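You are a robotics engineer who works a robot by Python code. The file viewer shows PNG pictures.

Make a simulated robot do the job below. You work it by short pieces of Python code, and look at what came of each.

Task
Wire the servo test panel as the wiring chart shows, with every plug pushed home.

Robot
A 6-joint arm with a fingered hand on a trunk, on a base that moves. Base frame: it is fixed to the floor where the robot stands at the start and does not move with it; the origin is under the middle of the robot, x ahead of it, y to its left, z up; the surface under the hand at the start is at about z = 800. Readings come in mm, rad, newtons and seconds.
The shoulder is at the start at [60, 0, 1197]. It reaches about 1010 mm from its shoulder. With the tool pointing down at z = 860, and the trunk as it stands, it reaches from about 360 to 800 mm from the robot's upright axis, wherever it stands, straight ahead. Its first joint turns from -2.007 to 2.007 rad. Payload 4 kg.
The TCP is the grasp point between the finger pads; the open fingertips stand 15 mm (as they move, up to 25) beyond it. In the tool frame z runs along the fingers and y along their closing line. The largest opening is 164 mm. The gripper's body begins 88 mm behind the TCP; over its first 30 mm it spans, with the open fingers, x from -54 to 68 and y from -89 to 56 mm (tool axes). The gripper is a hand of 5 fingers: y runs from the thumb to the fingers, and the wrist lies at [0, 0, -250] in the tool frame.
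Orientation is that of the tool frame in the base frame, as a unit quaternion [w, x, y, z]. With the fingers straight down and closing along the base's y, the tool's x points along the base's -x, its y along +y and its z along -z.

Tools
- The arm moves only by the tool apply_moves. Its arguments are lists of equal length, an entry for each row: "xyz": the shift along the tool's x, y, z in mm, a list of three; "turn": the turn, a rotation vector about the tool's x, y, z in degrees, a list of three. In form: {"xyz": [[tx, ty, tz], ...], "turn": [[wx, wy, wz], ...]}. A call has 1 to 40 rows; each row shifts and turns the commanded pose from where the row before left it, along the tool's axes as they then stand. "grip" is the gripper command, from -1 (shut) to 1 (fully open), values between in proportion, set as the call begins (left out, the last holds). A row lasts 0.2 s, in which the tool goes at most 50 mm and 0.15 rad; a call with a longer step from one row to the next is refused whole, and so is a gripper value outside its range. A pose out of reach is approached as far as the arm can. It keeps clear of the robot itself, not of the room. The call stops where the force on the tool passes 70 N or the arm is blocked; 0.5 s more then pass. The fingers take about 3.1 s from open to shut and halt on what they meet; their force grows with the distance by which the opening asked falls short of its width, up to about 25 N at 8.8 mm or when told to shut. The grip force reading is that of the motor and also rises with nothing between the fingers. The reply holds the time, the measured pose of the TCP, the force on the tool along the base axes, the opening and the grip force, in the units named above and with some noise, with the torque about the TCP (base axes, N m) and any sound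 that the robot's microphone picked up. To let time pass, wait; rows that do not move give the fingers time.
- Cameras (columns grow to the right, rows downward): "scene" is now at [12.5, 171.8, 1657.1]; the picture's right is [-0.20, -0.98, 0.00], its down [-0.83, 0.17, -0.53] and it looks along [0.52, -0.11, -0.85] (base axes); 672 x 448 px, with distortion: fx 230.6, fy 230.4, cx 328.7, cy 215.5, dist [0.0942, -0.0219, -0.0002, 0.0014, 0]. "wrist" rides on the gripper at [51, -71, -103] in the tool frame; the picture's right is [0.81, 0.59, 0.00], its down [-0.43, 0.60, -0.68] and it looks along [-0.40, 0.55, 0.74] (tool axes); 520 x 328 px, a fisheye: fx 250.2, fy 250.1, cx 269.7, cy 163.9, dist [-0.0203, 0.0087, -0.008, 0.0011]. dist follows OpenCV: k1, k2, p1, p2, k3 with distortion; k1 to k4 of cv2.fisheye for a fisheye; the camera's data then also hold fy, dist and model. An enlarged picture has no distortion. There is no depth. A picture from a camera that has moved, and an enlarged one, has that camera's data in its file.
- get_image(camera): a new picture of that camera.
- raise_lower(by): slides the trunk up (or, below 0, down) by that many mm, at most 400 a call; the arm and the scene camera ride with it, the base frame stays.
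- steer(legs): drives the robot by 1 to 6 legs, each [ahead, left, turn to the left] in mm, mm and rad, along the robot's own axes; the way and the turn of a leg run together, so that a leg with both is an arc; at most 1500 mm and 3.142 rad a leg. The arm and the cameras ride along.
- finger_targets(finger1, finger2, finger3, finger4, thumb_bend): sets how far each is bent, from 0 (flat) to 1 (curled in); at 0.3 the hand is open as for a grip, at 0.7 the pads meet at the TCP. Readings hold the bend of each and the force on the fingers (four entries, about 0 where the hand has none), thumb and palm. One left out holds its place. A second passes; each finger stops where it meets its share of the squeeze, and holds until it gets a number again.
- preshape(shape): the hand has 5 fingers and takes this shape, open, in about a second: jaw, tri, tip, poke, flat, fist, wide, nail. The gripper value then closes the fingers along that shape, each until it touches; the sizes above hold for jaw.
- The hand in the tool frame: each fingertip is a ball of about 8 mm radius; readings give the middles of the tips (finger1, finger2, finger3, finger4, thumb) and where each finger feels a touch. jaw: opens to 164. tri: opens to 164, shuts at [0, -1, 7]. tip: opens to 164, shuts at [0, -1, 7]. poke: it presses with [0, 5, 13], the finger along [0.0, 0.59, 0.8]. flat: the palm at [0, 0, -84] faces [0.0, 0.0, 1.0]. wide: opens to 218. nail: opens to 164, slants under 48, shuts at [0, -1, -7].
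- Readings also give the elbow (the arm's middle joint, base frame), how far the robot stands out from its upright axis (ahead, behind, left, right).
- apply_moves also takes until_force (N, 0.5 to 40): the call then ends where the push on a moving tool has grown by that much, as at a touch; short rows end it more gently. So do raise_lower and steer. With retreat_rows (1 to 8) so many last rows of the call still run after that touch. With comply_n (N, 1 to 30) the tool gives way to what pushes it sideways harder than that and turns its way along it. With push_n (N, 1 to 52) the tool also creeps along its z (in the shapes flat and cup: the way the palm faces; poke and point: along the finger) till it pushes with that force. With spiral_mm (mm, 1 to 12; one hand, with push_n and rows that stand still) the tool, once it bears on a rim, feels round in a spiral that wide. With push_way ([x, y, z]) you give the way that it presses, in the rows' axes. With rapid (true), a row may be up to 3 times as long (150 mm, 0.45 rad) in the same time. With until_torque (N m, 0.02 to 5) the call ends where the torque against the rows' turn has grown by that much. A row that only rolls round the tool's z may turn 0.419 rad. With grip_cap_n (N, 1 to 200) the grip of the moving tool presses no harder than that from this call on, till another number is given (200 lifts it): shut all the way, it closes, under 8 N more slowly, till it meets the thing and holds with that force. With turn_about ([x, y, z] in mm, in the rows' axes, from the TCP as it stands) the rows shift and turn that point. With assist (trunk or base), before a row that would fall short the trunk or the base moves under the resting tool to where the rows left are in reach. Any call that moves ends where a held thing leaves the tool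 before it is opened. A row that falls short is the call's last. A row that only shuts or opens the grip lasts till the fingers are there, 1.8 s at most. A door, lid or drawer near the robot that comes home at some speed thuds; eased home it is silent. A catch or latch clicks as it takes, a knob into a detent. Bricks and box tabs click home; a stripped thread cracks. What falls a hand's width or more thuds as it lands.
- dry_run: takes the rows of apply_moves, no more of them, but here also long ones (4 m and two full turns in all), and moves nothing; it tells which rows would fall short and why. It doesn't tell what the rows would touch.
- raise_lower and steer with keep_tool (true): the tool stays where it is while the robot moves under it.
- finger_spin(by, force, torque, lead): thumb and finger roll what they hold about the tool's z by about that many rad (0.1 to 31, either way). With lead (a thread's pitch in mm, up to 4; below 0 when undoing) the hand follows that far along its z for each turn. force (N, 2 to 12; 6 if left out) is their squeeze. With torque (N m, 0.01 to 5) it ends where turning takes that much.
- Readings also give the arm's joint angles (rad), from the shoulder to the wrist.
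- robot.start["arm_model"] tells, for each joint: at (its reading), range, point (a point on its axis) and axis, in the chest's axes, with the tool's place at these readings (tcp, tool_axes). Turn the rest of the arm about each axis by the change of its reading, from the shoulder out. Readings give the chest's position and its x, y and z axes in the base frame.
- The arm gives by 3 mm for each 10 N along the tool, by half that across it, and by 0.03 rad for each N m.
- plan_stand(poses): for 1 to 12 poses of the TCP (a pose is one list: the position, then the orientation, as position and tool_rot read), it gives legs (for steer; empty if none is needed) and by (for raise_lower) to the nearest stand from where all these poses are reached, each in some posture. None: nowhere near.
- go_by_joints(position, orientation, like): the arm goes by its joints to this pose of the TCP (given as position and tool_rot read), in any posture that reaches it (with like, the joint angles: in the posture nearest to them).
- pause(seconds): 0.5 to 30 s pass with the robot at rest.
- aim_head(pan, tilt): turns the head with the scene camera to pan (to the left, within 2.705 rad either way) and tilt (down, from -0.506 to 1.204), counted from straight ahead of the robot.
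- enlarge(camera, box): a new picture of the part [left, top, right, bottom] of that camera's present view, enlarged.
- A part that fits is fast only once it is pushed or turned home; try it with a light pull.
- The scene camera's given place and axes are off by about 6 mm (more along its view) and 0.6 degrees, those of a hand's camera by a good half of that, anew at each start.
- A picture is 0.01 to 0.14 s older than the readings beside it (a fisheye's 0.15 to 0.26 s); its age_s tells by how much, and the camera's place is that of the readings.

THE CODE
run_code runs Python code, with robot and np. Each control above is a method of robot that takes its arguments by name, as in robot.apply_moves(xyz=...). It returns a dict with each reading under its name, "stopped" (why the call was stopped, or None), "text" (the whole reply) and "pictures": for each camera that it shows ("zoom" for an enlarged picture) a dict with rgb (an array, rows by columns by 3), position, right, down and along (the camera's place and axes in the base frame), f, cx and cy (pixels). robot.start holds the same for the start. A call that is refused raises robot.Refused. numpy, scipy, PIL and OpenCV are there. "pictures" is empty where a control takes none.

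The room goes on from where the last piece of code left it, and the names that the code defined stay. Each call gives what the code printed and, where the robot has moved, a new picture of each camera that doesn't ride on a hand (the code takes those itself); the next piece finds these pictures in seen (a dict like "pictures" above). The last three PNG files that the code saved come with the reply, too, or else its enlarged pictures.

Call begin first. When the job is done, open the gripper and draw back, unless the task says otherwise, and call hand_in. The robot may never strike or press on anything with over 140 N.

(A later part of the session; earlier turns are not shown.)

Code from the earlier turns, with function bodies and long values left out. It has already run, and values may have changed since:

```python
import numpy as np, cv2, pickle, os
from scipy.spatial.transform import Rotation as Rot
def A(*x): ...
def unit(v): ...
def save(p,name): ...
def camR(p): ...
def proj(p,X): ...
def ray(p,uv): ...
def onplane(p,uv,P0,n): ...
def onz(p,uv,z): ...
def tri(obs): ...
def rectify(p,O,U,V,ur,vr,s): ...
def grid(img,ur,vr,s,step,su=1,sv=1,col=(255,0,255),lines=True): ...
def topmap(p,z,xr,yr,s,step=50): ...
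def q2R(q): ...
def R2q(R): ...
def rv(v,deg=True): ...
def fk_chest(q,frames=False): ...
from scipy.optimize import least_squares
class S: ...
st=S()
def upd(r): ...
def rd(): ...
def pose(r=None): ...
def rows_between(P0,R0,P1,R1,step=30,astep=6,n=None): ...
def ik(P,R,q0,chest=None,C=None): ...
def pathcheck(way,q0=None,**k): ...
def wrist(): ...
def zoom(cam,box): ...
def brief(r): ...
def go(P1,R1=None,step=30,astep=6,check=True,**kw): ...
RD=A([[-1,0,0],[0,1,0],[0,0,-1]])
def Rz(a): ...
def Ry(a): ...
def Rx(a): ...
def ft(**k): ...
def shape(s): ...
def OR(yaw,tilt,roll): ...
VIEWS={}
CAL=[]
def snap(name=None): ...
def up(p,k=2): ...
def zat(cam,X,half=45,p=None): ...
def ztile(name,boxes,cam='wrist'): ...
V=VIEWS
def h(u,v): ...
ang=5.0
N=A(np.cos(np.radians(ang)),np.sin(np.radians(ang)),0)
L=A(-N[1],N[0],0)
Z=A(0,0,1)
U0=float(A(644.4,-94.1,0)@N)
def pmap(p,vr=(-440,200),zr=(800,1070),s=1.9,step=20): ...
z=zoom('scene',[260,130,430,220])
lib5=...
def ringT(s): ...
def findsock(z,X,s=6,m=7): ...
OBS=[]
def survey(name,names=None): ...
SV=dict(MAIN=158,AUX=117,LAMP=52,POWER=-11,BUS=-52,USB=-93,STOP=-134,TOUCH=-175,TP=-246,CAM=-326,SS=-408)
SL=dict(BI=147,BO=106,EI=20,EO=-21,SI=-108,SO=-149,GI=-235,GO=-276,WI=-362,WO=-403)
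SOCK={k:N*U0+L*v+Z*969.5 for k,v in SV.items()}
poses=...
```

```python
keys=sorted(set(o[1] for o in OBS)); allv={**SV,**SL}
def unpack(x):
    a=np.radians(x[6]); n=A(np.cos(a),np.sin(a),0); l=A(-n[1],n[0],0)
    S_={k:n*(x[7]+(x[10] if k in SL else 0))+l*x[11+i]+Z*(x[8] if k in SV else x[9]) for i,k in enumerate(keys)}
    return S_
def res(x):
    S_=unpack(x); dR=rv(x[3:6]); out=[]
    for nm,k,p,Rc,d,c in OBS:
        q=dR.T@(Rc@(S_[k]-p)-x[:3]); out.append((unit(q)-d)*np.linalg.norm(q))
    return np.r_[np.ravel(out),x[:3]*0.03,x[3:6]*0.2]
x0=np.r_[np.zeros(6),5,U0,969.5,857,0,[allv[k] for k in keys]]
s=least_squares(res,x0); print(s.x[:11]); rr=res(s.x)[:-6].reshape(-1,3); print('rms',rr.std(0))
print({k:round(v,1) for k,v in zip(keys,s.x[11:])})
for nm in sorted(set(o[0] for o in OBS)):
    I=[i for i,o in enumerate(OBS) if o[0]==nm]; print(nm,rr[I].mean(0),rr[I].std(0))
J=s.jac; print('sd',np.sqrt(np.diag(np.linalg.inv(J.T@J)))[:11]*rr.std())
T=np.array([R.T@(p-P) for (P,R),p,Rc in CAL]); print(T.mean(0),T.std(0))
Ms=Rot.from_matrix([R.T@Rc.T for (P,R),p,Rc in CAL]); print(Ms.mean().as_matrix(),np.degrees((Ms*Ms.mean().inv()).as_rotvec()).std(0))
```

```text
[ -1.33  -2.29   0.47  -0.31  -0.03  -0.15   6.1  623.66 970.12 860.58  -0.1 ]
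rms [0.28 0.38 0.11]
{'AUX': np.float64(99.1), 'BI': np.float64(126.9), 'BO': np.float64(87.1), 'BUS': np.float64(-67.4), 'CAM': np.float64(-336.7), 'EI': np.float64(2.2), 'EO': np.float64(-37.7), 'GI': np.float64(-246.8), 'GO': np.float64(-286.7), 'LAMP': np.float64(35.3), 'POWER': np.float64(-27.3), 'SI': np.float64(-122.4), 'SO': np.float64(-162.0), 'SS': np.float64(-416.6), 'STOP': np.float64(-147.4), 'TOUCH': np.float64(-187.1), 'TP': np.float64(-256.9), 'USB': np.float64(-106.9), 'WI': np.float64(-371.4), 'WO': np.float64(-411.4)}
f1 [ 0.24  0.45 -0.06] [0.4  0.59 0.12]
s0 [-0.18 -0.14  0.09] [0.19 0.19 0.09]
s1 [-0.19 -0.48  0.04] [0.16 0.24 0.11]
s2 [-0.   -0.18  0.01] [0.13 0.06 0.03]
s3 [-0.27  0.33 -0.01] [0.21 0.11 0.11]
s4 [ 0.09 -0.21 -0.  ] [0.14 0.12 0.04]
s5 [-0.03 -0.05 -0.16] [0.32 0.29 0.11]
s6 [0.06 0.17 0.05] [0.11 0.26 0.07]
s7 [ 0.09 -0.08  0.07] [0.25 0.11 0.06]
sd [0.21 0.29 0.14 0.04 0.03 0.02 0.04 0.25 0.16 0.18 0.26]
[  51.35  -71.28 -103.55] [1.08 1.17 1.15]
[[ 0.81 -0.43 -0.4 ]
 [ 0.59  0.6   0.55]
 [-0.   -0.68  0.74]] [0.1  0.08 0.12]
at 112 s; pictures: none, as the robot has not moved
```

```python
OBS=[o for o in OBS if o[0]!='f1']
s=least_squares(res,s.x); print(s.x[:11], res(s.x)[:-6].reshape(-1,3).std(0))
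XC=s.x[:6].copy(); ang=s.x[6]; U0=s.x[7]
N=A(np.cos(np.radians(ang)),np.sin(np.radians(ang)),0); L=A(-N[1],N[0],0)
SOCK=unpack(s.x); SOCK['MAIN']=SOCK['AUX']+40*L
MT=T.mean(0); MR=Ms.mean().as_matrix()
lib6=r'''
def fix(p):
    Rc=camR(p); p['raw']=(A(p['position']),Rc)
    Rt=Rc.T@MR.T; p['tcp']=(A(p['position'])-Rt@MT,Rt)
    p['position']=A(p['position'])+Rc.T@XC[:3]; R2=rv(XC[3:6]).T@Rc
    p['right'],p['down'],p['along']=R2
    return p
def wrist(): return fix(robot.get_image(camera='wrist')['pictures']['wrist'])
def zoom(cam,box):
    z=robot.enlarge(camera=cam,box=[int(round(b)) for b in box])['pictures']['zoom']
    return fix(z) if cam=='wrist' else z
def scene(): return robot.get_image(camera='scene')['pictures']['scene']
def rpose(): return A(st.r['position']),q2R(st.r['tool_rot'])
def pose():
    w=wrist(); return w['tcp']
def snap(name=None):
    w=wrist(); w['tips']=st.r['fingertips']
    if name: VIEWS[name]=w
    return w
def upd(r):
    if 'position' in r:
        new=st.r is None or r['position']!=st.r['position']
        st.r=r
        if new: st.new=True
    return r
def logcal():
    if getattr(st,'new',False):
        w=wrist(); CAL.append((rpose(),w['raw'][0],w['raw'][1])); st.new=False
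def PF(u,v,z): return N*u+L*v+Z*z
def toPF(X): X=A(X); return A(X@N,X@L,X[2])
'''
open('lib6.py','w').write(lib6); exec(lib6)
for k in list(VIEWS):
    if isinstance(VIEWS[k],dict): fix(VIEWS[k])
    else: [fix(z) for z in VIEWS[k]]
print({k:toPF(v) for k,v in SOCK.items()})
sc=scene(); print(sc['position'])
Pv=A(330,-40,1200); d=unit(Pv-sc['position']); zt=unit(np.cross(Z,d)); 
Rv=np.array([-d,np.cross(zt,-d),zt]).T; print(Rv, np.linalg.det(Rv))
Pv=Pv+zt*50
shape('jaw')
print(pathcheck([pose(),(A(380,-100,1150),pose()[1]),(Pv,Rv)]))
Rv2=Rv@Rz(180);print(pathcheck([pose(),(A(380,-100,1150),pose()[1]),(Pv,Rv2)]))
```

```text
[ -1.51  -2.61   0.47  -0.35   0.03  -0.21   6.18 623.01 970.25 860.64   0.23] [0.22 0.27 0.11]
{'AUX': array([623.01,  97.78, 970.25]), 'BI': array([623.24, 125.69, 860.64]), 'BO': array([623.24,  85.97, 860.64]), 'BUS': array([623.01, -68.31, 970.25]), 'CAM': array([ 623.01, -337.43,  970.25]), 'EI': array([623.24,   1.48, 860.64]), 'EO': array([623.24, -38.5 , 860.64]), 'GI': array([ 623.24, -247.66,  860.64]), 'GO': array([ 623.24, -287.56,  860.64]), 'LAMP': array([623.01,  34.22, 970.25]), 'POWER': array([623.01, -28.26, 970.25]), 'SI': array([ 623.24, -123.13,  860.64]), 'SO': array([ 623.24, -162.82,  860.64]), 'SS': array([ 623.01, -417.27,  970.25]), 'STOP': array([ 623.01, -148.15,  970.25]), 'TOUCH': array([ 623.01, -187.88,  970.25]), 'TP': array([ 623.01, -257.59,  970.25]), 'USB': array([ 623.01, -107.7 ,  970.25]), 'WI': array([ 623.24, -372.37,  860.64]), 'WO': array([ 623.24, -412.27,  860.64]), 'MAIN': array([623.01, 137.78, 970.25])}
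[-170.5  142.8 1454.9]
[[-0.85  0.41  0.34]
 [ 0.31 -0.15  0.94]
 [ 0.43  0.9  -0.  ]] 0.9999999999999999
(array([ 0.46,  0.06,  0.  ,  1.91,  1.53,  1.67, -1.52]), -0.257, 0.0, np.float64(0.16))
(array([ 0.46,  0.06,  0.  ,  1.91,  1.53,  1.67, -4.66]), -1.662, 0.0, np.float64(0.34))
at 113 s; pictures: scene
```

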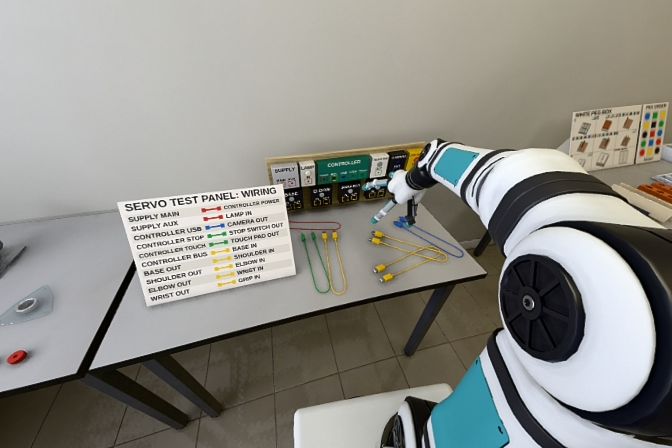

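```python
cur=pose(); mid=(A(380,-100,1170),cur[1])
best=[]
for Pv in [A(330,120,1300),A(330,100,1200),A(400,100,1350)]:
  d=unit(Pv-sc['position']); e1=unit(np.cross(Z,d)); e2=np.cross(d,e1)
  for a in [-60,-30,0,30,60]:
    zt=e1*np.cos(np.radians(a))+e2*np.sin(np.radians(a))
    Rv=np.array([-d,np.cross(zt,-d),zt]).T
    c=pathcheck([cur,mid,(Pv+zt*40,Rv)]); print(Pv,a,c)
```

```text
[ 330.  120. 1300.] -60 (array([-0.08,  0.36,  0.  ,  0.83,  0.65,  2.08, -1.07]), -0.664, 0.0, np.float64(0.12))
[ 330.  120. 1300.] -30 (array([ 0.07,  0.17,  0.  ,  1.28,  1.09,  1.8 , -1.21]), -0.384, 0.0, np.float64(0.12))
[ 330.  120. 1300.] 0 (array([ 0.13,  0.06,  0.  ,  1.66,  1.56,  1.65, -1.42]), -0.24, 0.0, np.float64(0.15))
[ 330.  120. 1300.] 30 (array([ 0.07,  0.02,  0.  ,  1.96,  2.08,  1.64, -1.65]), -0.228, 0.0, np.float64(0.15))
[ 330.  120. 1300.] 60 (array([-0.11,  0.05,  0.  ,  2.11,  2.66,  1.76, -1.84]), -0.345, 0.0, np.float64(0.16))
[ 330.  100. 1200.] -60 (array([-0.03,  0.3 ,  0.  ,  1.2 ,  0.63,  1.96, -1.17]), -0.551, 0.0, np.float64(0.1))
[ 330.  100. 1200.] -30 (array([ 0.11,  0.17,  0.  ,  1.54,  1.07,  1.76, -1.29]), -0.342, 0.0, np.float64(0.12))
[ 330.  100. 1200.] 0 (array([ 0.18,  0.09,  0.  ,  1.87,  1.54,  1.65, -1.49]), -0.239, 0.0, np.float64(0.15))
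[ 330.  100. 1200.] 30 (array([ 0.12,  0.07,  0.  ,  2.15,  2.07,  1.68, -1.71]), -0.267, 0.0, np.float64(0.16))
[ 330.  100. 1200.] 60 (array([-0.08,  0.13,  0.  ,  2.29,  2.68,  1.84, -1.87]), -0.427, 0.0, np.float64(0.16))
[ 400.  100. 1350.] -60 (array([-0.03,  0.67,  0.  ,  0.21,  0.72,  2.19, -0.95]), -0.778, 28.75, np.float64(0.41))
[ 400.  100. 1350.] -30 (array([ 0.1 ,  0.43,  0.  ,  0.77,  1.12,  1.85, -1.1 ]), -0.437, 0.0, np.float64(0.15))
[ 400.  100. 1350.] 0 (array([ 0.15,  0.26,  0.  ,  1.29,  1.57,  1.65, -1.37]), -0.233, 0.0, np.float64(0.14))
[ 400.  100. 1350.] 30 (array([ 0.1 ,  0.2 ,  0.  ,  1.62,  2.09,  1.62, -1.62]), -0.21, 0.0, np.float64(0.16))
[ 400.  100. 1350.] 60 (array([-0.05,  0.23,  0.  ,  1.78,  2.64,  1.73, -1.8 ]), -0.315, 0.0, np.float64(0.16))
at 113 s; pictures: none, as the robot has not moved
```

```python
Pv=A(330,60,1220); d=unit(Pv-sc['position']); e1=unit(np.cross(Z,d))
zt=unit(e1*np.cos(np.radians(20))+d*np.sin(np.radians(20))); xt=unit(-d+zt*(d@zt))
Rv=np.array([xt,np.cross(zt,xt),zt]).T
go(*mid); r=go(Pv+zt*40,Rv@Rz(72)); print(brief(r))
r=upd(robot.aim_head(pan=-0.15,tilt=0.45))
ANG={1:-18,2:54,3:126,4:198,5:-90}
def fingerview(i,s=3.2,off=0):
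    P,R=pose(); sc=scene(); z=zat('scene',P+R@A(0,0,-50),62,sc)
    e=A(np.cos(np.radians(ANG[i])),np.sin(np.radians(ANG[i])),0); n=np.cross(e,Z); n=n*np.sign((R@n)@(sc['position']-P))
    img=rectify(z,P+R@n*off,R@e,R@Z,(-60,130),(-150,40),s)
    img=grid(img,(-60,130),(-150,40),s,20)
    t=A(st.r['fingertips'][i-1]); cv2.circle(img,(int((t@e+60)*s),int((t[2]+150)*s)),int(8*s),(255,0,0),1)
    return img
P,R=pose(); print([ (i,round(abs((R@A(np.cos(np.radians(a)),np.sin(np.radians(a)),0))@d),2)) for i,a in ANG.items()])
shape('jaw'); a=fingerview(4)
ft(finger4=0.65); ft(finger4=0.65); b=fingerview(4); print(st.r['fingertips'])
save(np.hstack([a,b]),'a.png')
```

```text
stopped=None position=[347.1, 95.6, 1215.0] ft_force=[0.3, -0.2, 0.7] joint angles=[0.253, -0.154, 0.0, 1.998, 1.491, 1.314, -0.147]
[(1, np.float64(0.55)), (2, np.float64(0.56)), (3, np.float64(0.89)), (4, np.float64(0.0)), (5, np.float64(0.9))]
[[85.8, -27.3, 5.6], [53.4, 72.7, 6.1], [-52.9, 71.5, 7.6], [-18.5, -6.6, 7.1], [-0.5, -90.5, 7.3]]
at 123 s; pictures: scene, a.png
```

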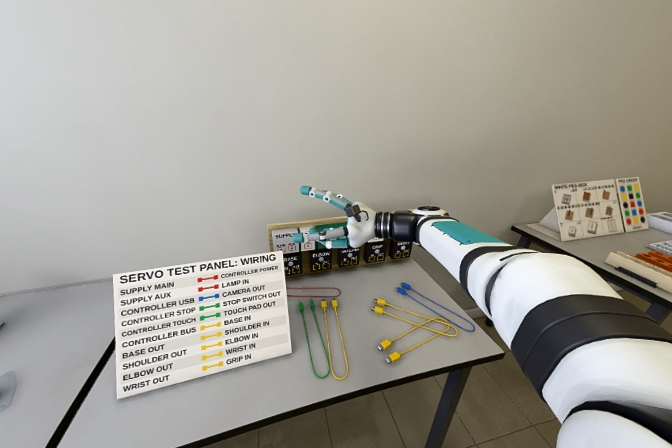

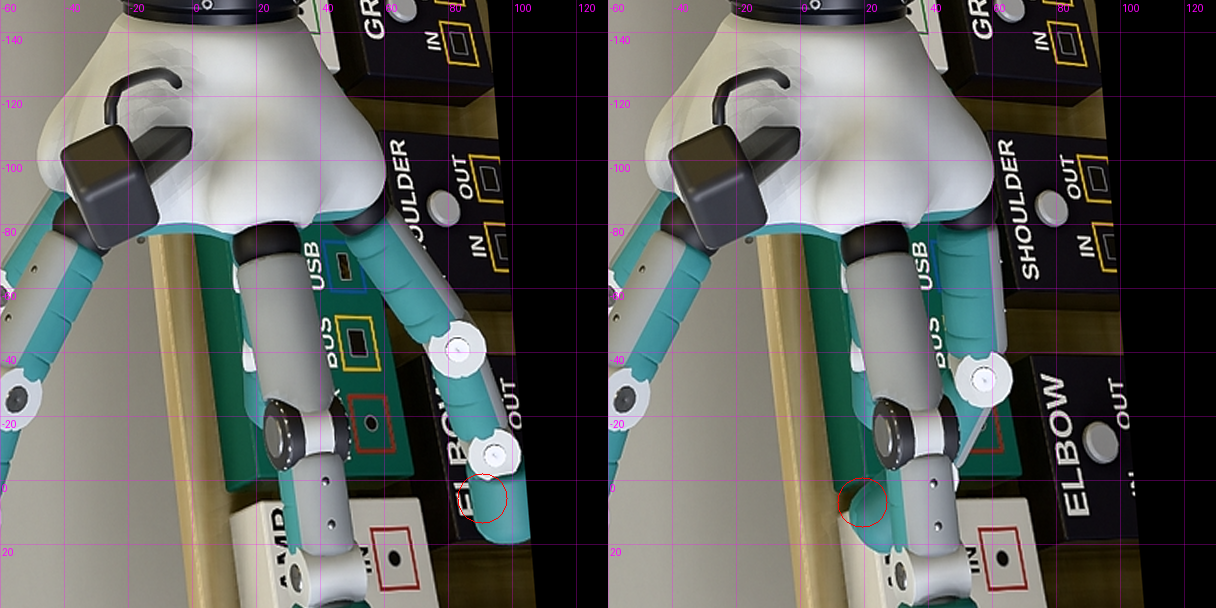

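```python
def show(r=None):
    r=r or st.r; print('bend',r['bend'],'tips',r['fingertips'],'ff',r['finger forces'],'w',r['width'],r.get('stopped'))
shape('poke'); rd(); show(); a=fingerview(4)
ft(thumb_bend=0.5,finger3=0.5); ft(thumb_bend=0.5,finger3=0.5); show()
ft(finger4=1.0); ft(finger4=1.0); show()
ft(thumb_bend=0.65,finger3=0.65); show(); b=fingerview(4)
save(np.hstack([a,b]),'a.png'); save(up(wrist()),'w.png'); print(st.r['text'])
```

```text
bend [0.76, 0.75, 0.75, 0.75, 0.83] tips [[26.1, -8.0, -31.8], [15.5, 22.3, -32.1], [-16.8, 21.8, -31.4], [-25.5, -7.9, -30.4], [0.3, 0.6, 6.6]] ff [0.0, 0.0, 0.0, 0.0, 0.1, 0.0] w 0.0 None
bend [0.76, 0.75, 0.59, 0.75, 0.5] tips [[26.1, -8.0, -31.8], [15.5, 22.3, -32.1], [-20.6, 28.9, -2.3], [-25.5, -7.9, -30.4], [0.0, -46.3, 4.7]] ff [0.1, 0.1, 0.1, 0.0, 0.1, 0.0] w 43.4 None
bend [0.76, 0.75, 0.5, 0.97, 0.5] tips [[26.1, -8.0, -31.8], [15.5, 22.3, -32.1], [-28.1, 38.4, 6.7], [16.3, 5.6, -43.5], [0.1, -44.9, 5.1]] ff [0.0, 0.1, 0.0, 0.0, 0.0, 0.0] w 43.2 None
bend [0.76, 0.75, 0.63, 1.0, 0.66] tips [[26.1, -8.0, -31.8], [15.5, 22.3, -32.1], [-12.5, 16.8, 7.6], [20.1, 6.2, -46.3], [0.0, -16.5, 5.3]] ff [0.1, 0.1, 0.0, 0.0, 0.0, 0.0] w 30.7 None
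time: 131.2
position: [347.0, 95.3, 1214.9]
tool_rot: [-0.367, 0.665, 0.361, 0.541]
ft_force: [1.4, 1.1, 0.0]
mean force: [0.02, 0.21, 0.14]
wrist_torque: [-0.01, 0.0, 0.0]
width: 30.7
grip_force: 0.1
shape: fingers
bend: [0.76, 0.75, 0.63, 1.0, 0.66]
finger forces: [0.1, 0.1, 0.0, 0.0, 0.0, 0.0]
fingertips: [[26.1, -8.0, -31.8], [15.5, 22.3, -32.1], [-12.5, 16.8, 7.6], [20.1, 6.2, -46.3], [0.0, -16.5, 5.3]]
joint angles: [0.255, -0.154, 0.0, 1.997, 1.489, 1.316, -0.148]
elbow: [-153.0, -24.3, 1322.2]
trunk travel left (down, up): [-495.0, 495.0]
robot x, y, heading: [-200.8, -29.2, 0.002]
stands out: [601.0, 329.0, 308.0, 308.0]
chest position: [-198.9, -29.4, 969.5]
chest axes: [[1.0, 0.0035, -0.0006], [-0.0035, 1.0, -0.0007], [0.0006, 0.0007, 1.0]]
head pan, tilt: [-0.15, 0.45]
at 131 s; pictures: scene, a.png, w.png
```

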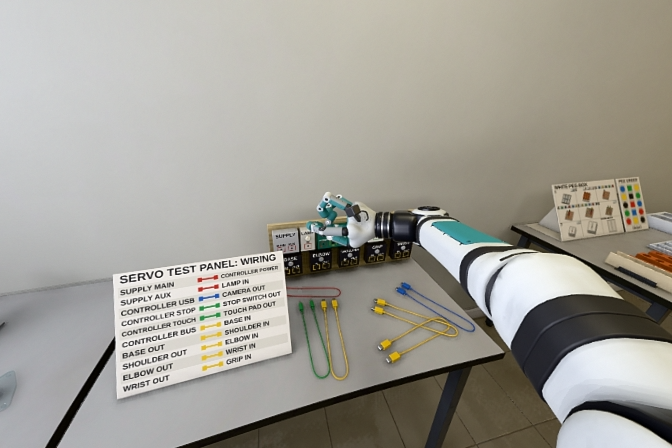

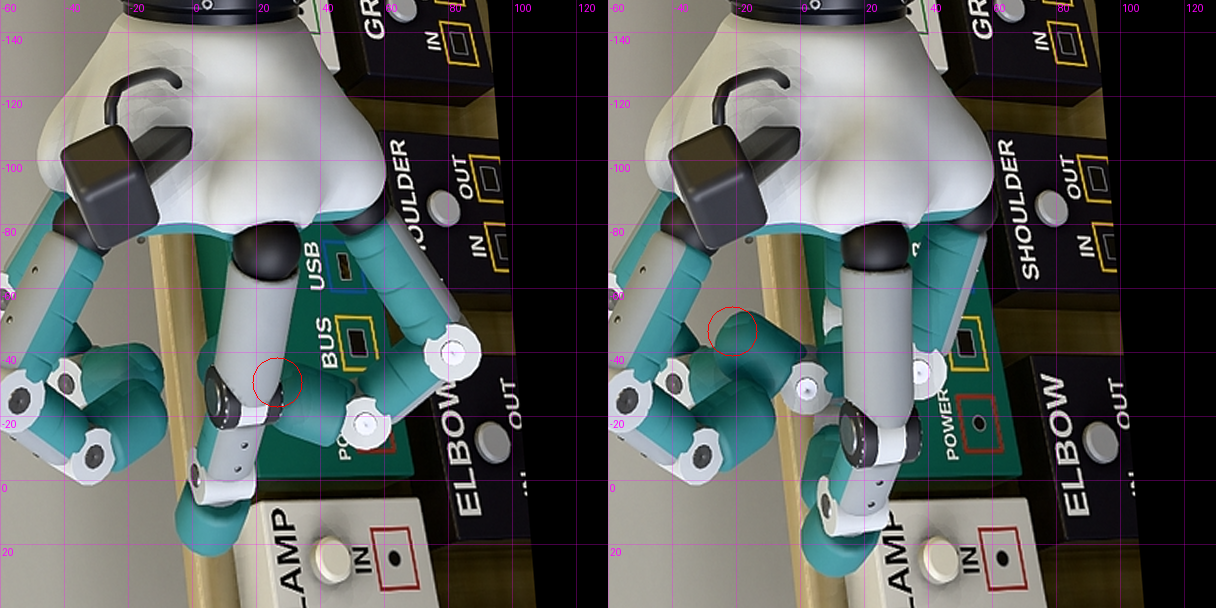

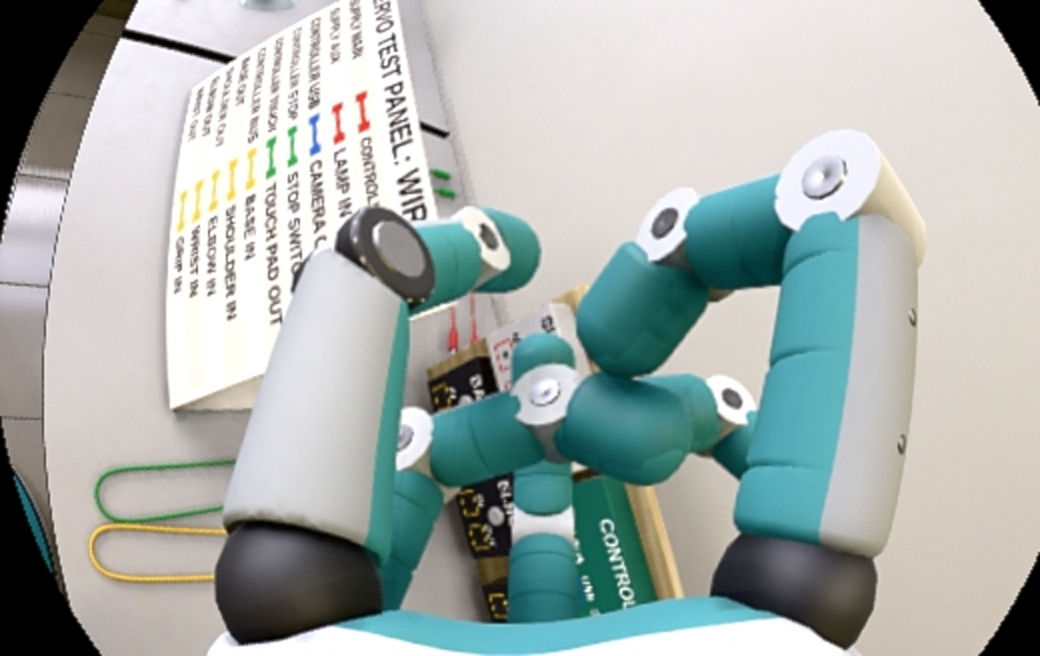

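```python
def tmap(p,z,ur,vr,s,step=20,lines=False):
    a=(-vr[1],-vr[0]); b=(-ur[1],-ur[0])
    return grid(rectify(p,Z*z,-L,-N,a,b,s),a,b,s,step,-1,-1,lines=lines)
V=VIEWS
print('chart foot rear right',toPF(tri([(V['t2'],h(338,393)),(V['t3'],h(531,347)),(V['t4'],h(604,442)),(V['t1'],h(288,296))])[0]))
print('panel top left back',[toPF(onz(V['t3'],h(462,186),z)) for z in (1050,1060)],'front',toPF(onz(V['t3'],h(464,211),1055)))
print('chart top right',[toPF(onz(V['t3'],h(521,508),z)) for z in (1040,1060,1080)], toPF(onz(V['t3'],h(524,495),1060)))
print('table rear right',toPF(onz(V['t2'],h(815,90),800)),'rear left',toPF(onz(V['t4'],h(368,2),800)))
save(tmap(V['t2'],1055,(560,720),(-300,160),2.5),'a.png')
save(tmap(V['t3'],1055,(420,720),(-100,300),2.5),'b.png')
sc=scene(); z=zoom('scene',[100,210,440,410]); 
save(tmap(V['t1'],806,(200,660),(-520,160),1.7),'c.png')
```

```text
chart foot rear right [519.   138.15 802.33]
panel top left back [array([ 676.73,  181.28, 1050.  ]), array([ 676.18,  179.67, 1060.  ])] front [ 662.31  178.52 1055.  ]
chart top right [array([ 465.88,  136.56, 1040.  ]), array([ 479.11,  136.48, 1060.  ]), array([ 492.34,  136.4 , 1080.  ])] [ 489.42  135.04 1060.  ]
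table rear right [ 832.76 -487.16  800.  ] rear left [832.01 630.66 800.  ]
at 131 s; pictures: a.png, b.png, c.png
```

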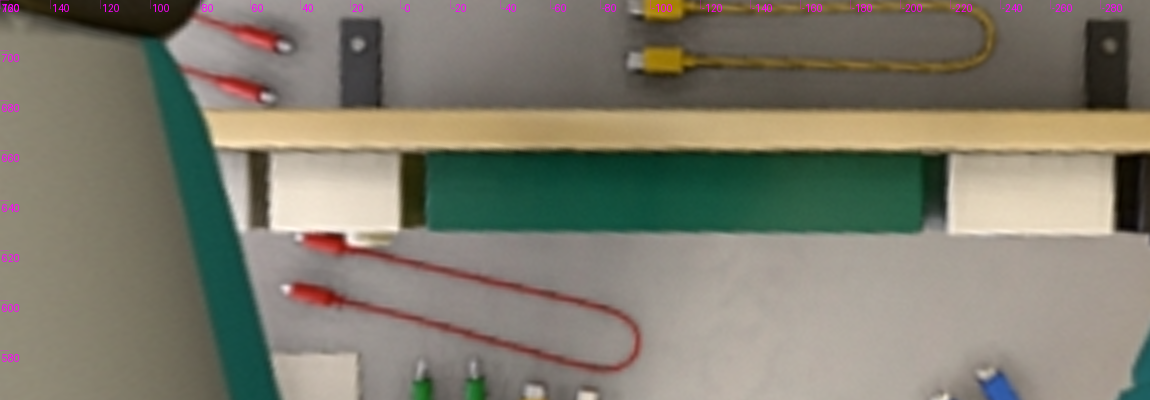

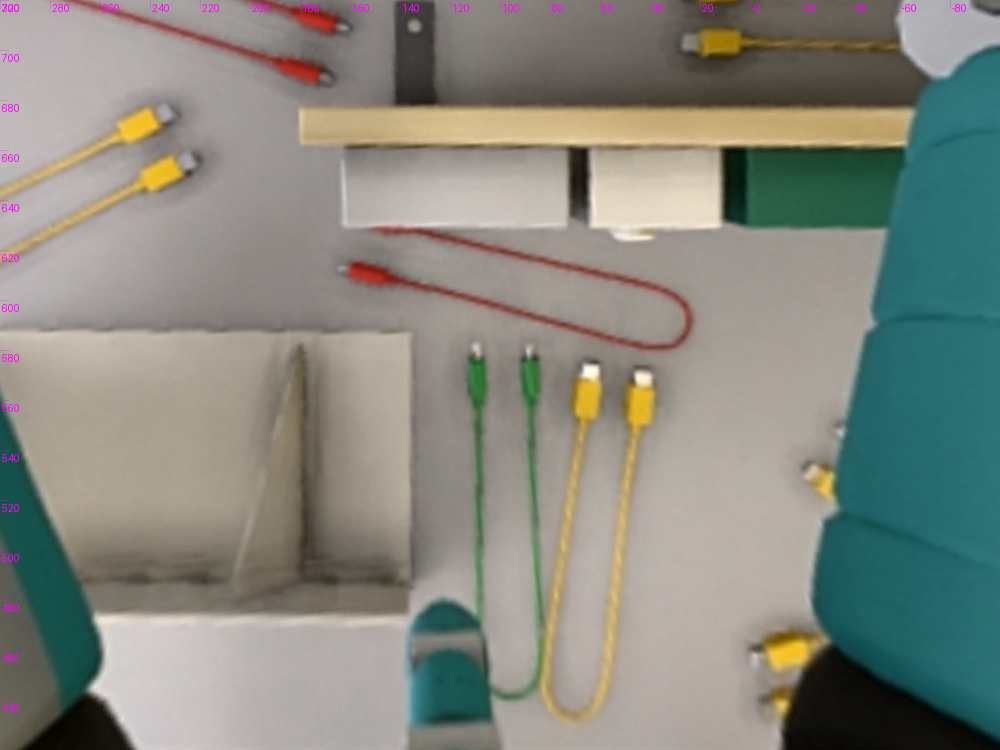

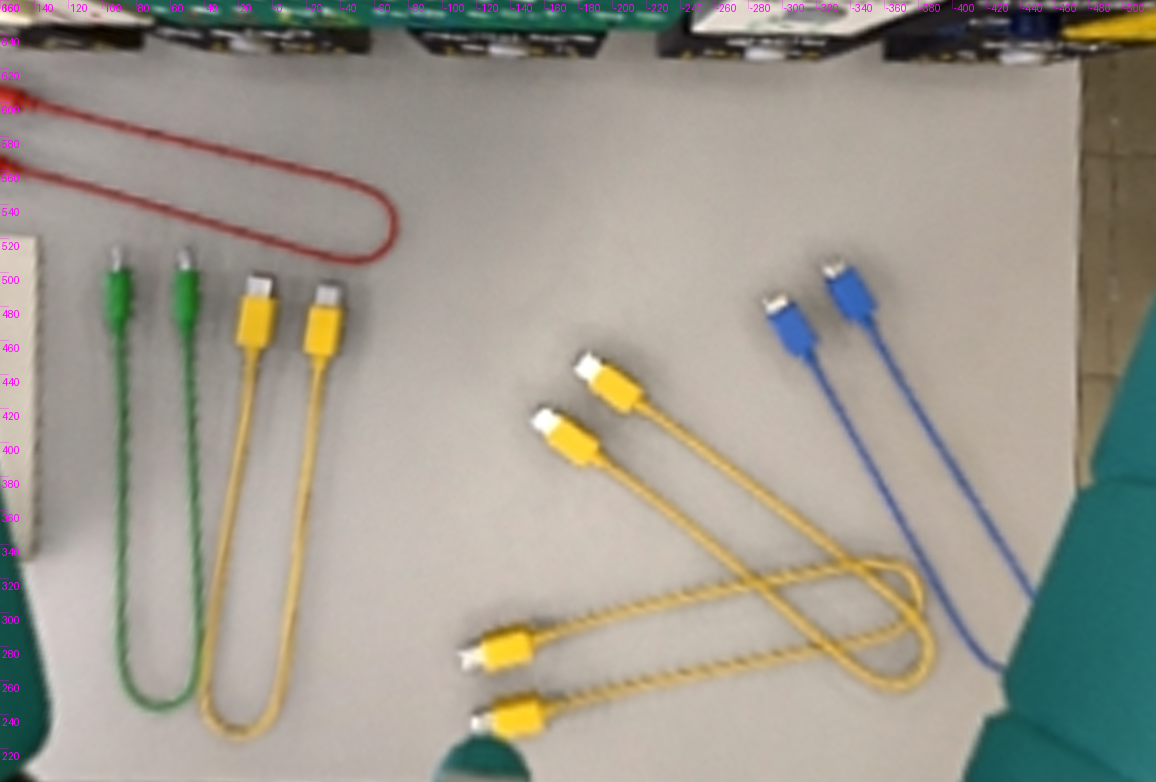

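```python
lib7=r'''
ANG={1:-18,2:54,3:126,4:198,5:-90}
def edir(i): return A(np.cos(np.radians(ANG[i])),np.sin(np.radians(ANG[i])),0)
FB=A(46,-87)
# tip (r,z) -> PIP, DIP
FT=[((119,-11),(85,-48),(107,-24)),((90,7),(77,-42),(88,-10)),((47,7),(62,-35),(57,-7)),((19.6,7),(51,-33),(35,-3)),((8,7),(47,-32),(25,-3)),((-7,-6),(41,-32),(13,-10)),((-21,-46),(31,-35),(-4,-30)),((27,-31),(75,-41),(48,-19)),((0,6),(31,-35),(13,-9))]
def fingerpts(i,tip):
    e=edir(i); t=A(A(tip)@e,tip[2])
    d=A([np.linalg.norm(t-A(f[0])) for f in FT]); I=np.argsort(d)[:2]; w=1/(d[I]+1e-3)**2; w/=w.sum()
    if 7 in I or 8 in I: I=I[:1]; w=A([1.0])
    pip=sum(wi*A(FT[j][1]) for wi,j in zip(w,I)); dip=sum(wi*A(FT[j][2]) for wi,j in zip(w,I))
    f=lambda a:e*a[0]+Z*a[1]
    return [f(FB),f(pip),f(dip),A(tip)]
def handspheres(tips):
    out=[]
    for i in range(1,6):
        p=fingerpts(i,tips[i-1])
        for j,(a,b) in enumerate(zip(p[:-1],p[1:])):
            for t in np.linspace(0,1,7 if j==0 else 4): out.append((a+(b-a)*t,10 if j==0 else (9 if j==1 else 8.5),f'f{i}l{j}'))
        out.append((edir(i)*38+Z*-100,18,'palm')); out.append((edir(i)*20+Z*-122,20,'palm'))
    for z in range(-140,-225,-20): out.append((A(0,0,z),36,'neck'))
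    out.append((A(0,0,-250),55,'wrist'))
    out.append((A(52,-73,-108),18,'cam')); out.append((A(40,-56,-118),14,'cam'))
    return np.array([o[0] for o in out]),A([o[1] for o in out]),[o[2] for o in out]
def boxd(X,lo,hi):
    q=np.maximum(A(lo)-X,X-A(hi)); return np.linalg.norm(np.maximum(q,0),axis=1)+np.minimum(q.max(1),0)
def vs(k): return float(SOCK[k]@L)
PLUGGED=set()
def envd(Xw,skip=()):
    X=np.stack([Xw@N,Xw@L,Xw[:,2]],1); du=U0-623.0; dv=vs('BUS')+68.3; X=X-A(du,dv,0)
    D={'table':boxd(X,(185,-490,770),(826,2000,800)),'board':boxd(X,(655,-457,800),(672,181,1058)),'upper':boxd(X,(623,-452,946),(655,165,1041)),'lower':boxd(X,(623,-440,838),(655,152,931)),'wall':835-X[:,0]}
    for k,v,zz,pr in [('lamp',34,1007,9),('tp',-257.6,1007,9),('cam',-337.4,1007,14),('stop',-417.3,1007,18)]+[('knob',v,898,8) for v in (106,-18.5,-143,-267.6,-392.3)]:
        d=boxd(X,(623-pr,v-11,zz-11),(623,v+11,zz+11)); D[k]=np.minimum(D.get(k,d),d)
    a=np.radians(30); c=X-A(325,0,800); Xc=np.stack([c[:,0]*np.cos(a)-c[:,2]*np.sin(a),c[:,1],c[:,0]*np.sin(a)+c[:,2]*np.cos(a)],1)
    D['chart']=boxd(Xc,(-3,135,0),(5,562,303))
    D['foot']=boxd(X,(325,137,800),(514,562,804))
    for k in PLUGGED:
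        s=toPF(SOCK[k])-A(du,dv,0); hw,hh=(9.5,6.5) if k in RECT else (6.5,6.5)
        D['plug'+k]=boxd(X,s-A(29,hw,hh),s+A(0,hw,hh))
    return {k:v for k,v in D.items() if k not in skip}
RECT=set('BUS USB CAM BI BO EI EO SI SO GI GO WI WO'.split())
def clear(P,R,tips=None,q=None,skip=(),n=4):
    C,rad,nm=handspheres(tips if tips is not None else st.r['fingertips']); X=A(P)+C@R.T
    if q is not None:
        _,_,pts=fk_chest(q,True); Cx=np.array(st.r['chest axes']).T; ch=A(st.r['chest position'])
        w=Cx@pts[5]+ch; f=Cx@pts[4]+ch; e=Cx@pts[3]+ch
        ex=[(w+(f-w)*t,50+15*t) for t in (0.2,0.4,0.6,0.8,1.0)]+[(e,85)]
        X=np.vstack([X,[a for a,b in ex]]); rad=np.r_[rad,[b for a,b in ex]]; nm=nm+['forearm']*len(ex)
    out=[]
    for k,d in envd(X,skip).items():
        d=d-rad; j=d.argmin(); out.append((round(float(d[j]),1),k,nm[j]))
    return sorted(out)[:n]
def pathclear(way,tips=None,skip=(),q0=None):
    q=A(st.r['joint angles']) if q0 is None else q0; P0,R0=way[0]; worst=(999,); m=9; e=0; dq=0
    for P1,R1 in way[1:]:
        P1=A(P1); w=Rot.from_matrix(R0.T@R1).as_rotvec(); n=max(1,int(np.ceil(max(np.linalg.norm(P1-P0)/20,np.linalg.norm(w)/0.1))))
        for i in range(1,n+1):
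            P=P0+(P1-P0)*i/n; R=R0@Rot.from_rotvec(w*i/n).as_matrix()
            q2,er,mm=ik(P,R,q); dq=max(dq,np.abs(q2-q).max()); q=q2; m=min(m,mm); e=max(e,er)
            worst=min(worst,clear(P,R,tips,q,skip)[0])
        P0,R0=P1,R1
    return dict(q=q,margin=round(m,2),err=round(e,1),dq=round(float(dq),2),clear=worst)
def go(P1,R1=None,step=30,astep=6,minc=3,skip=(),check=True,**kw):
    P0,R0=pose(); P1=A(P1); R1=R0 if R1 is None else R1
    if check:
        c=pathclear([(P0,R0),(P1,R1)],skip=skip)
        if c['margin']<0.01 or c['err']>1 or c['dq']>0.6 or c['clear'][0]<minc: raise Exception(f'path bad {c}')
    xyz,turn=rows_between(P0,R0,P1,R1,step,astep)
    for i in range(0,len(xyz),40):
        r=upd(robot.apply_moves(xyz=xyz[i:i+40],turn=turn[i:i+40],**kw))
        if r['stopped']: print('STOPPED',r['stopped']); break
    return r
def GR(head,tilt,lean=0): return Rz(ang+head)@Rx(lean)@Ry(-tilt)@RD@Rz(-18)
PIN=edir(4)*5.7+Z*6.5
'''
open('lib7.py','w').write(lib7); exec(lib7)
ft(thumb_bend=0.56,finger3=0.56); show()
Rg=GR(-5,30); Pg=PF(465,-29,809)-Rg@PIN
print(pathclear([pose(),(A(400,-50,1120),OR(0,30,40)),(Pg+Z*150,Rg),(Pg+Z*70,Rg)]))
tp=[list(t) for t in st.r['fingertips']]; tp[2]=edir(3)*18.4+Z*6.5; tp[4]=edir(5)*18.4+Z*6.5
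print(clear(Pg,Rg,tp))
for k in ['SI','BO','BI','BUS','SS','MAIN']:
  for th in (20,25,30,35):
    R=GR(0,th); P=SOCK[k]-N*23+Z*2-R@PIN; q,e,m=ik(P,R,st.r['joint angles']*0 or [0,0.3,0,1.7,0,0.7,-1.8]); print(k,th,round(m,2),clear(P,R,tp,q))
```

```text
bend [0.76, 0.75, 0.58, 1.0, 0.57] tips [[26.1, -8.0, -31.8], [15.5, 22.3, -32.1], [-19.9, 26.1, 6.7], [20.1, 6.2, -46.3], [-0.2, -33.5, 4.5]] ff [0.0, 0.0, 0.0, 0.0, 0.0, 0.1] w 36.4 None
{'q': array([-0.1 ,  0.25,  0.  ,  1.95, -0.1 ,  0.43, -1.73]), 'margin': 0.01, 'err': 0.0, 'dq': 0.08, 'clear': (69.8, 'table', 'f1l1')}
[(-0.2, 'table', 'f1l1'), (105.7, 'foot', 'f2l0'), (108.4, 'chart', 'palm'), (141.7, 'knob', 'f4l0')]
SI 20 0.54 [(0.4, 'knob', 'f4l0'), (3.2, 'lower', 'f4l0'), (5.6, 'upper', 'f4l0'), (35.2, 'board', 'f4l0')]
SI 25 0.68 [(3.1, 'knob', 'f4l0'), (7.4, 'lower', 'f4l0'), (13.0, 'upper', 'f4l0'), (39.4, 'board', 'f4l0')]
SI 30 0.82 [(6.4, 'knob', 'f4l0'), (11.6, 'lower', 'f4l0'), (19.4, 'upper', 'f4l0'), (43.6, 'board', 'f4l0')]
SI 35 0.75 [(10.1, 'knob', 'f4l0'), (14.3, 'lower', 'f3l2'), (25.8, 'upper', 'f4l0'), (46.3, 'board', 'f3l2')]
BO 20 0.54 [(0.5, 'knob', 'f4l0'), (3.2, 'lower', 'f4l0'), (5.6, 'upper', 'f4l0'), (14.6, 'chart', 'wrist')]
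BO 25 0.69 [(3.2, 'knob', 'f4l0'), (3.3, 'chart', 'wrist'), (7.4, 'lower', 'f4l0'), (13.0, 'upper', 'f4l0')]
BO 30 0.83 [(-2.3, 'chart', 'wrist'), (6.5, 'knob', 'f4l0'), (11.6, 'lower', 'f4l0'), (19.4, 'upper', 'f4l0')]
BO 35 0.91 [(-0.1, 'chart', 'wrist'), (10.1, 'knob', 'f4l0'), (14.3, 'lower', 'f3l2'), (25.8, 'upper', 'f4l0')]
BI 20 0.52 [(-4.7, 'chart', 'wrist'), (0.2, 'knob', 'f4l0'), (3.2, 'lower', 'f4l0'), (5.6, 'upper', 'f4l0')]
BI 25 0.67 [(-22.2, 'chart', 'wrist'), (2.9, 'knob', 'f4l0'), (7.4, 'lower', 'f4l0'), (13.0, 'upper', 'f4l0')]
BI 30 0.8 [(-33.6, 'chart', 'wrist'), (6.3, 'knob', 'f4l0'), (11.6, 'lower', 'f4l0'), (19.4, 'upper', 'f4l0')]
BI 35 0.93 [(-28.5, 'chart', 'wrist'), (10.0, 'knob', 'f4l0'), (14.3, 'lower', 'f3l2'), (25.8, 'upper', 'f4l0')]
BUS 20 0.32 [(3.4, 'upper', 'f4l0'), (35.4, 'board', 'f4l0'), (36.5, 'lamp', 'f3l0'), (38.7, 'lower', 'f5l2')]
BUS 25 0.47 [(7.6, 'upper', 'f4l0'), (38.0, 'lamp', 'f3l0'), (38.7, 'lower', 'f3l2'), (39.6, 'board', 'f4l0')]
BUS 30 0.62 [(11.8, 'upper', 'f4l0'), (38.7, 'lower', 'f3l2'), (39.6, 'lamp', 'f3l0'), (43.8, 'board', 'f4l0')]
BUS 35 0.76 [(14.5, 'upper', 'f3l2'), (38.7, 'lower', 'f3l2'), (41.4, 'lamp', 'f3l0'), (46.5, 'board', 'f3l2')]
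SS 20 -0.0 [(-8.1, 'stop', 'f4l0'), (3.4, 'upper', 'f4l0'), (14.2, 'cam', 'f3l0'), (35.4, 'board', 'f4l0')]
SS 25 0.04 [(-7.4, 'stop', 'f4l0'), (7.6, 'upper', 'f4l0'), (16.3, 'cam', 'f3l0'), (38.7, 'lower', 'f3l2')]
SS 30 0.09 [(-5.2, 'stop', 'f4l0'), (11.8, 'upper', 'f4l0'), (18.6, 'cam', 'f3l0'), (38.7, 'lower', 'f3l2')]
SS 35 0.34 [(-1.5, 'stop', 'f4l0'), (14.5, 'upper', 'f3l2'), (21.1, 'cam', 'f3l0'), (38.7, 'lower', 'f3l2')]
MAIN 20 0.28 [(3.4, 'upper', 'f4l0'), (30.5, 'chart', 'palm'), (35.4, 'board', 'f4l0'), (37.9, 'lamp', 'f5l0')]
MAIN 25 0.43 [(7.6, 'upper', 'f4l0'), (23.6, 'chart', 'palm'), (38.7, 'lower', 'f5l2'), (39.3, 'lamp', 'f5l0')]
MAIN 30 0.57 [(11.8, 'upper', 'f4l0'), (18.1, 'chart', 'palm'), (38.7, 'lower', 'f5l2'), (40.9, 'lamp', 'f5l0')]
MAIN 35 0.71 [(6.1, 'chart', 'neck'), (14.5, 'upper', 'f3l2'), (38.7, 'lower', 'f5l2'), (42.7, 'lamp', 'f5l0')]
at 132 s; pictures: scene
```

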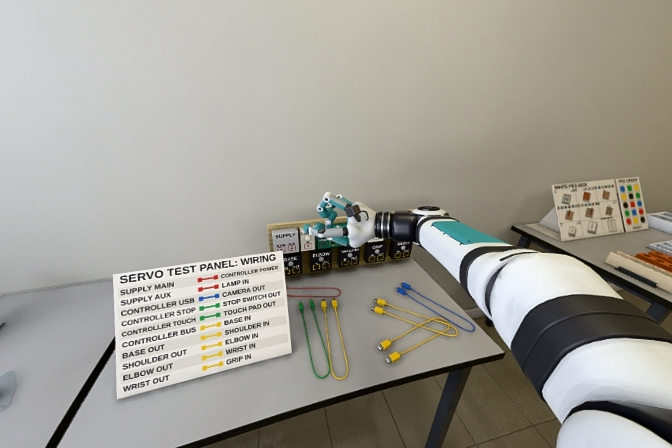

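```python
Rg=GR(-5,25); Pg=PF(465,-29,809)-Rg@PIN
go(A(400,-20,1150),OR(20,45,60)); go(A(420,-20,1050),OR(0,25,10)); r=go(Pg+Z*110-L*30,Rg); print(brief(r))
upd(robot.aim_head(pan=-0.15,tilt=0.8)); logcal()
w=snap('h1'); save(up(w),'w.png')
z=zat('wrist',PF(475,-10,806),50,w); save(up(z,1.5),'a.png'); V['h1z']=z
```

```text
stopped=None position=[462.3, -10.8, 922.9] ft_force=[-0.3, -0.7, -1.0] joint angles=[-0.03, 0.23, 0.0, 1.822, -0.007, 0.651, -1.869]
at 141 s; pictures: scene, w.png, a.png
```

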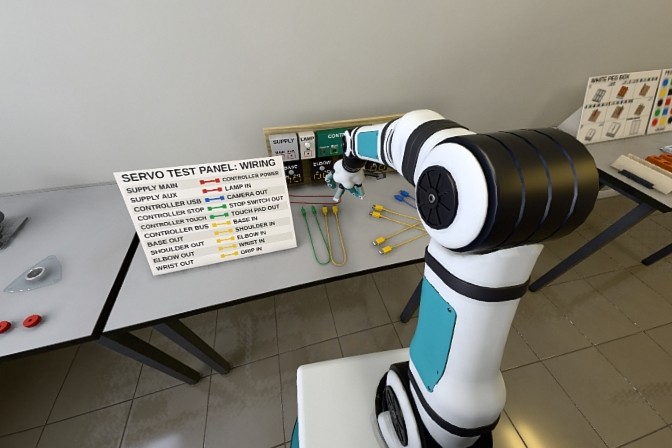

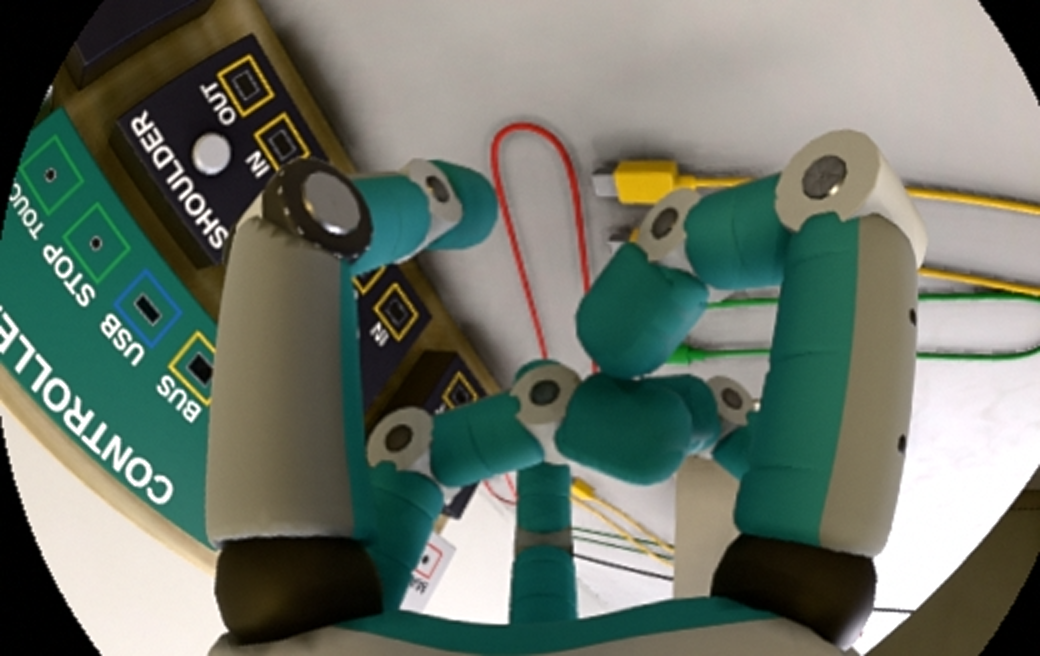

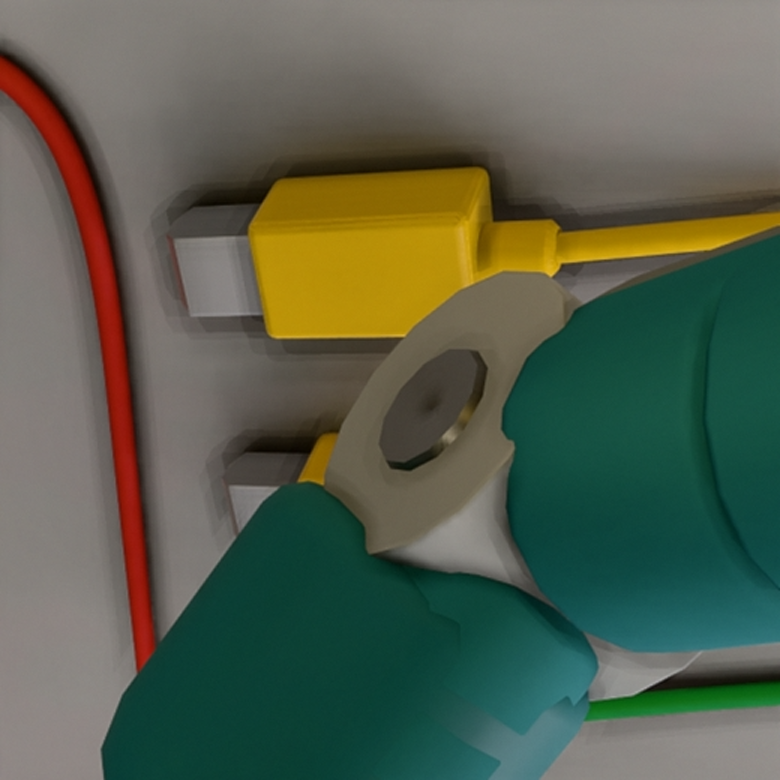

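```python
r=go(PF(470,10,900),GR(-60,25)@Rz(0),minc=10); logcal()
w=snap('h2'); save(up(w),'w.png')
z=zat('wrist',PF(472,-15,806),55,w); save(up(z,1.5),'a.png'); V['h2z']=z
print(toPF(w['position']))
```

```text
[362.39  26.43 980.58]
at 143 s; pictures: scene, w.png, a.png
```

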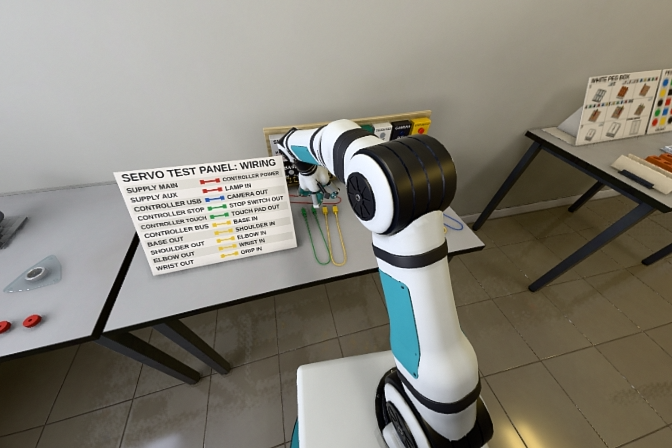

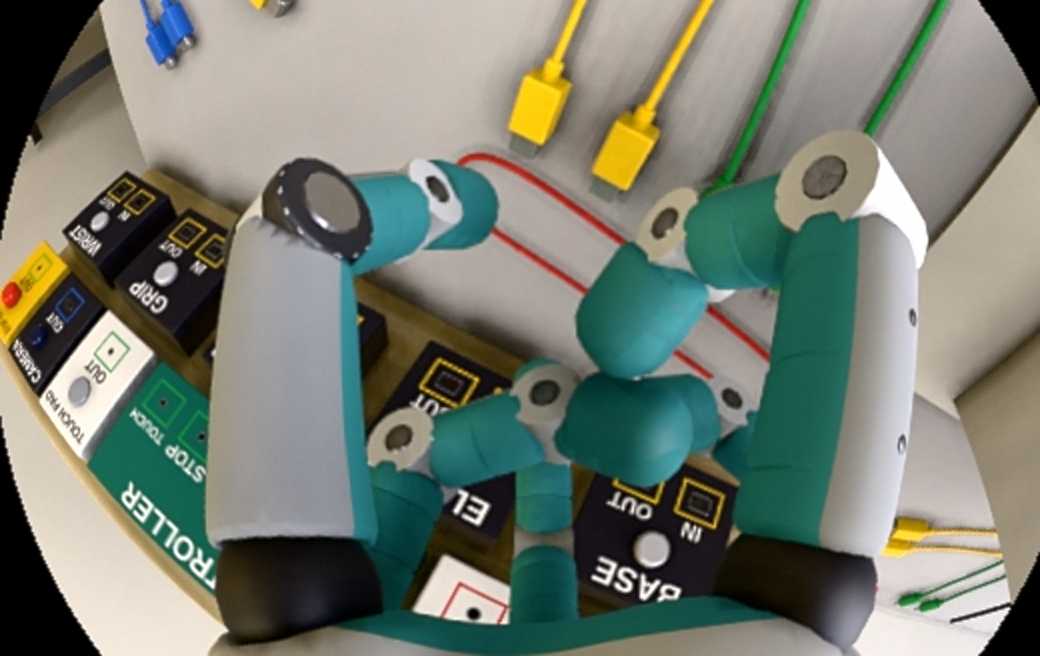

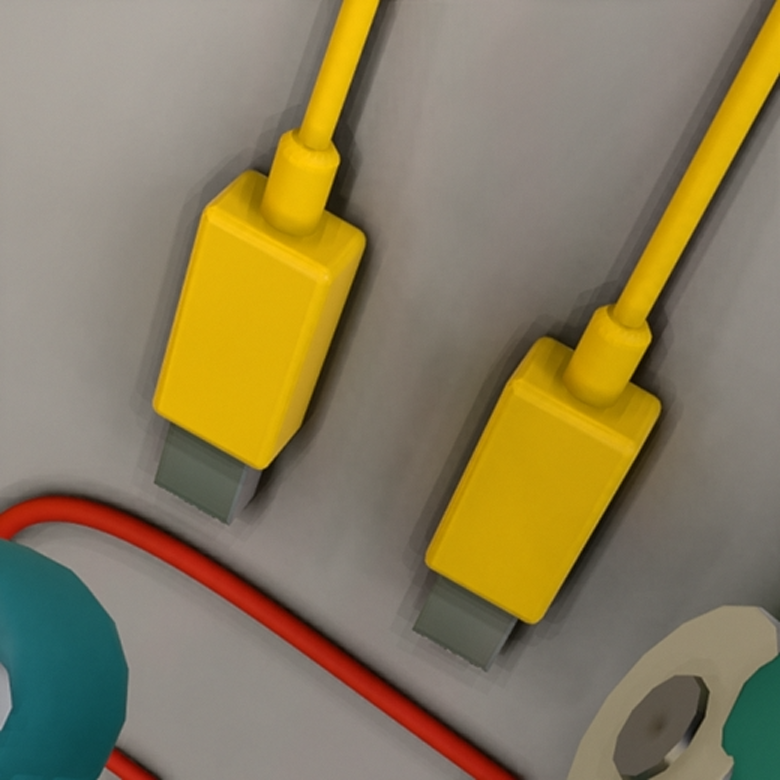

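```python
def hh(u,v,k=1.5): return ((u+.5)/k-.5,(v+.5)/k-.5)
def corner(code,d):
    Lb,W,H,Lm,Wm,Hm=d
    x={'F':0,'R':-Lb,'T':Lm}[code[0]]; w,h_=(Wm,Hm) if code[0]=='T' else (W,H)
    return A(x,w/2*(1 if code[1]=='l' else -1),h_/2*(1 if code[2]=='t' else -1))
ob=[('h1z','Frt',(248,228)),('h1z','Rrt',(468,214)),('h1z','Flt',(268,338)),('h1z','Frb',(275,179)),('h1z','Rrb',(488,166)),('h1z','Trt',(173,238)),('h1z','Tlt',(190,317)),('h1z','Trb',(191,208)),
('h2z','Rrt',(203,210)),('h2z','Rlt',(327,275)),('h2z','Frt',(152,408)),('h2z','Flt',(262,472)),('h2z','Rrb',(251,168)),('h2z','Rlb',(368,234)),('h2z','Trt',(155,484)),('h2z','Tlt',(229,523))]
def f(x): return np.ravel([proj(V[v],PF(*x[:3])+Rz(ang+x[3])@corner(c,x[4:]))-A(hh(*uv)) for v,c,uv in ob])
s=least_squares(f,[480,-29,806,-5,30,18,12,12,12,8]); print(s.x,f(s.x))
```

```text
[481.27 -34.92 804.83  -6.62  27.81  16.13  11.85  11.7   11.69   7.02] [ 1.59 -1.52  1.24  0.01  2.72 -1.77  2.52 -0.57  3.41 -1.43  1.72 -1.48  2.23 -2.65  1.5   0.09  1.16 -0.41  0.3   1.54 -0.13  4.91 -0.97  2.53 -2.66  1.59
 -1.84  1.17  0.1   2.55  0.56  4.25]
at 143 s; pictures: none, as the robot has not moved
```

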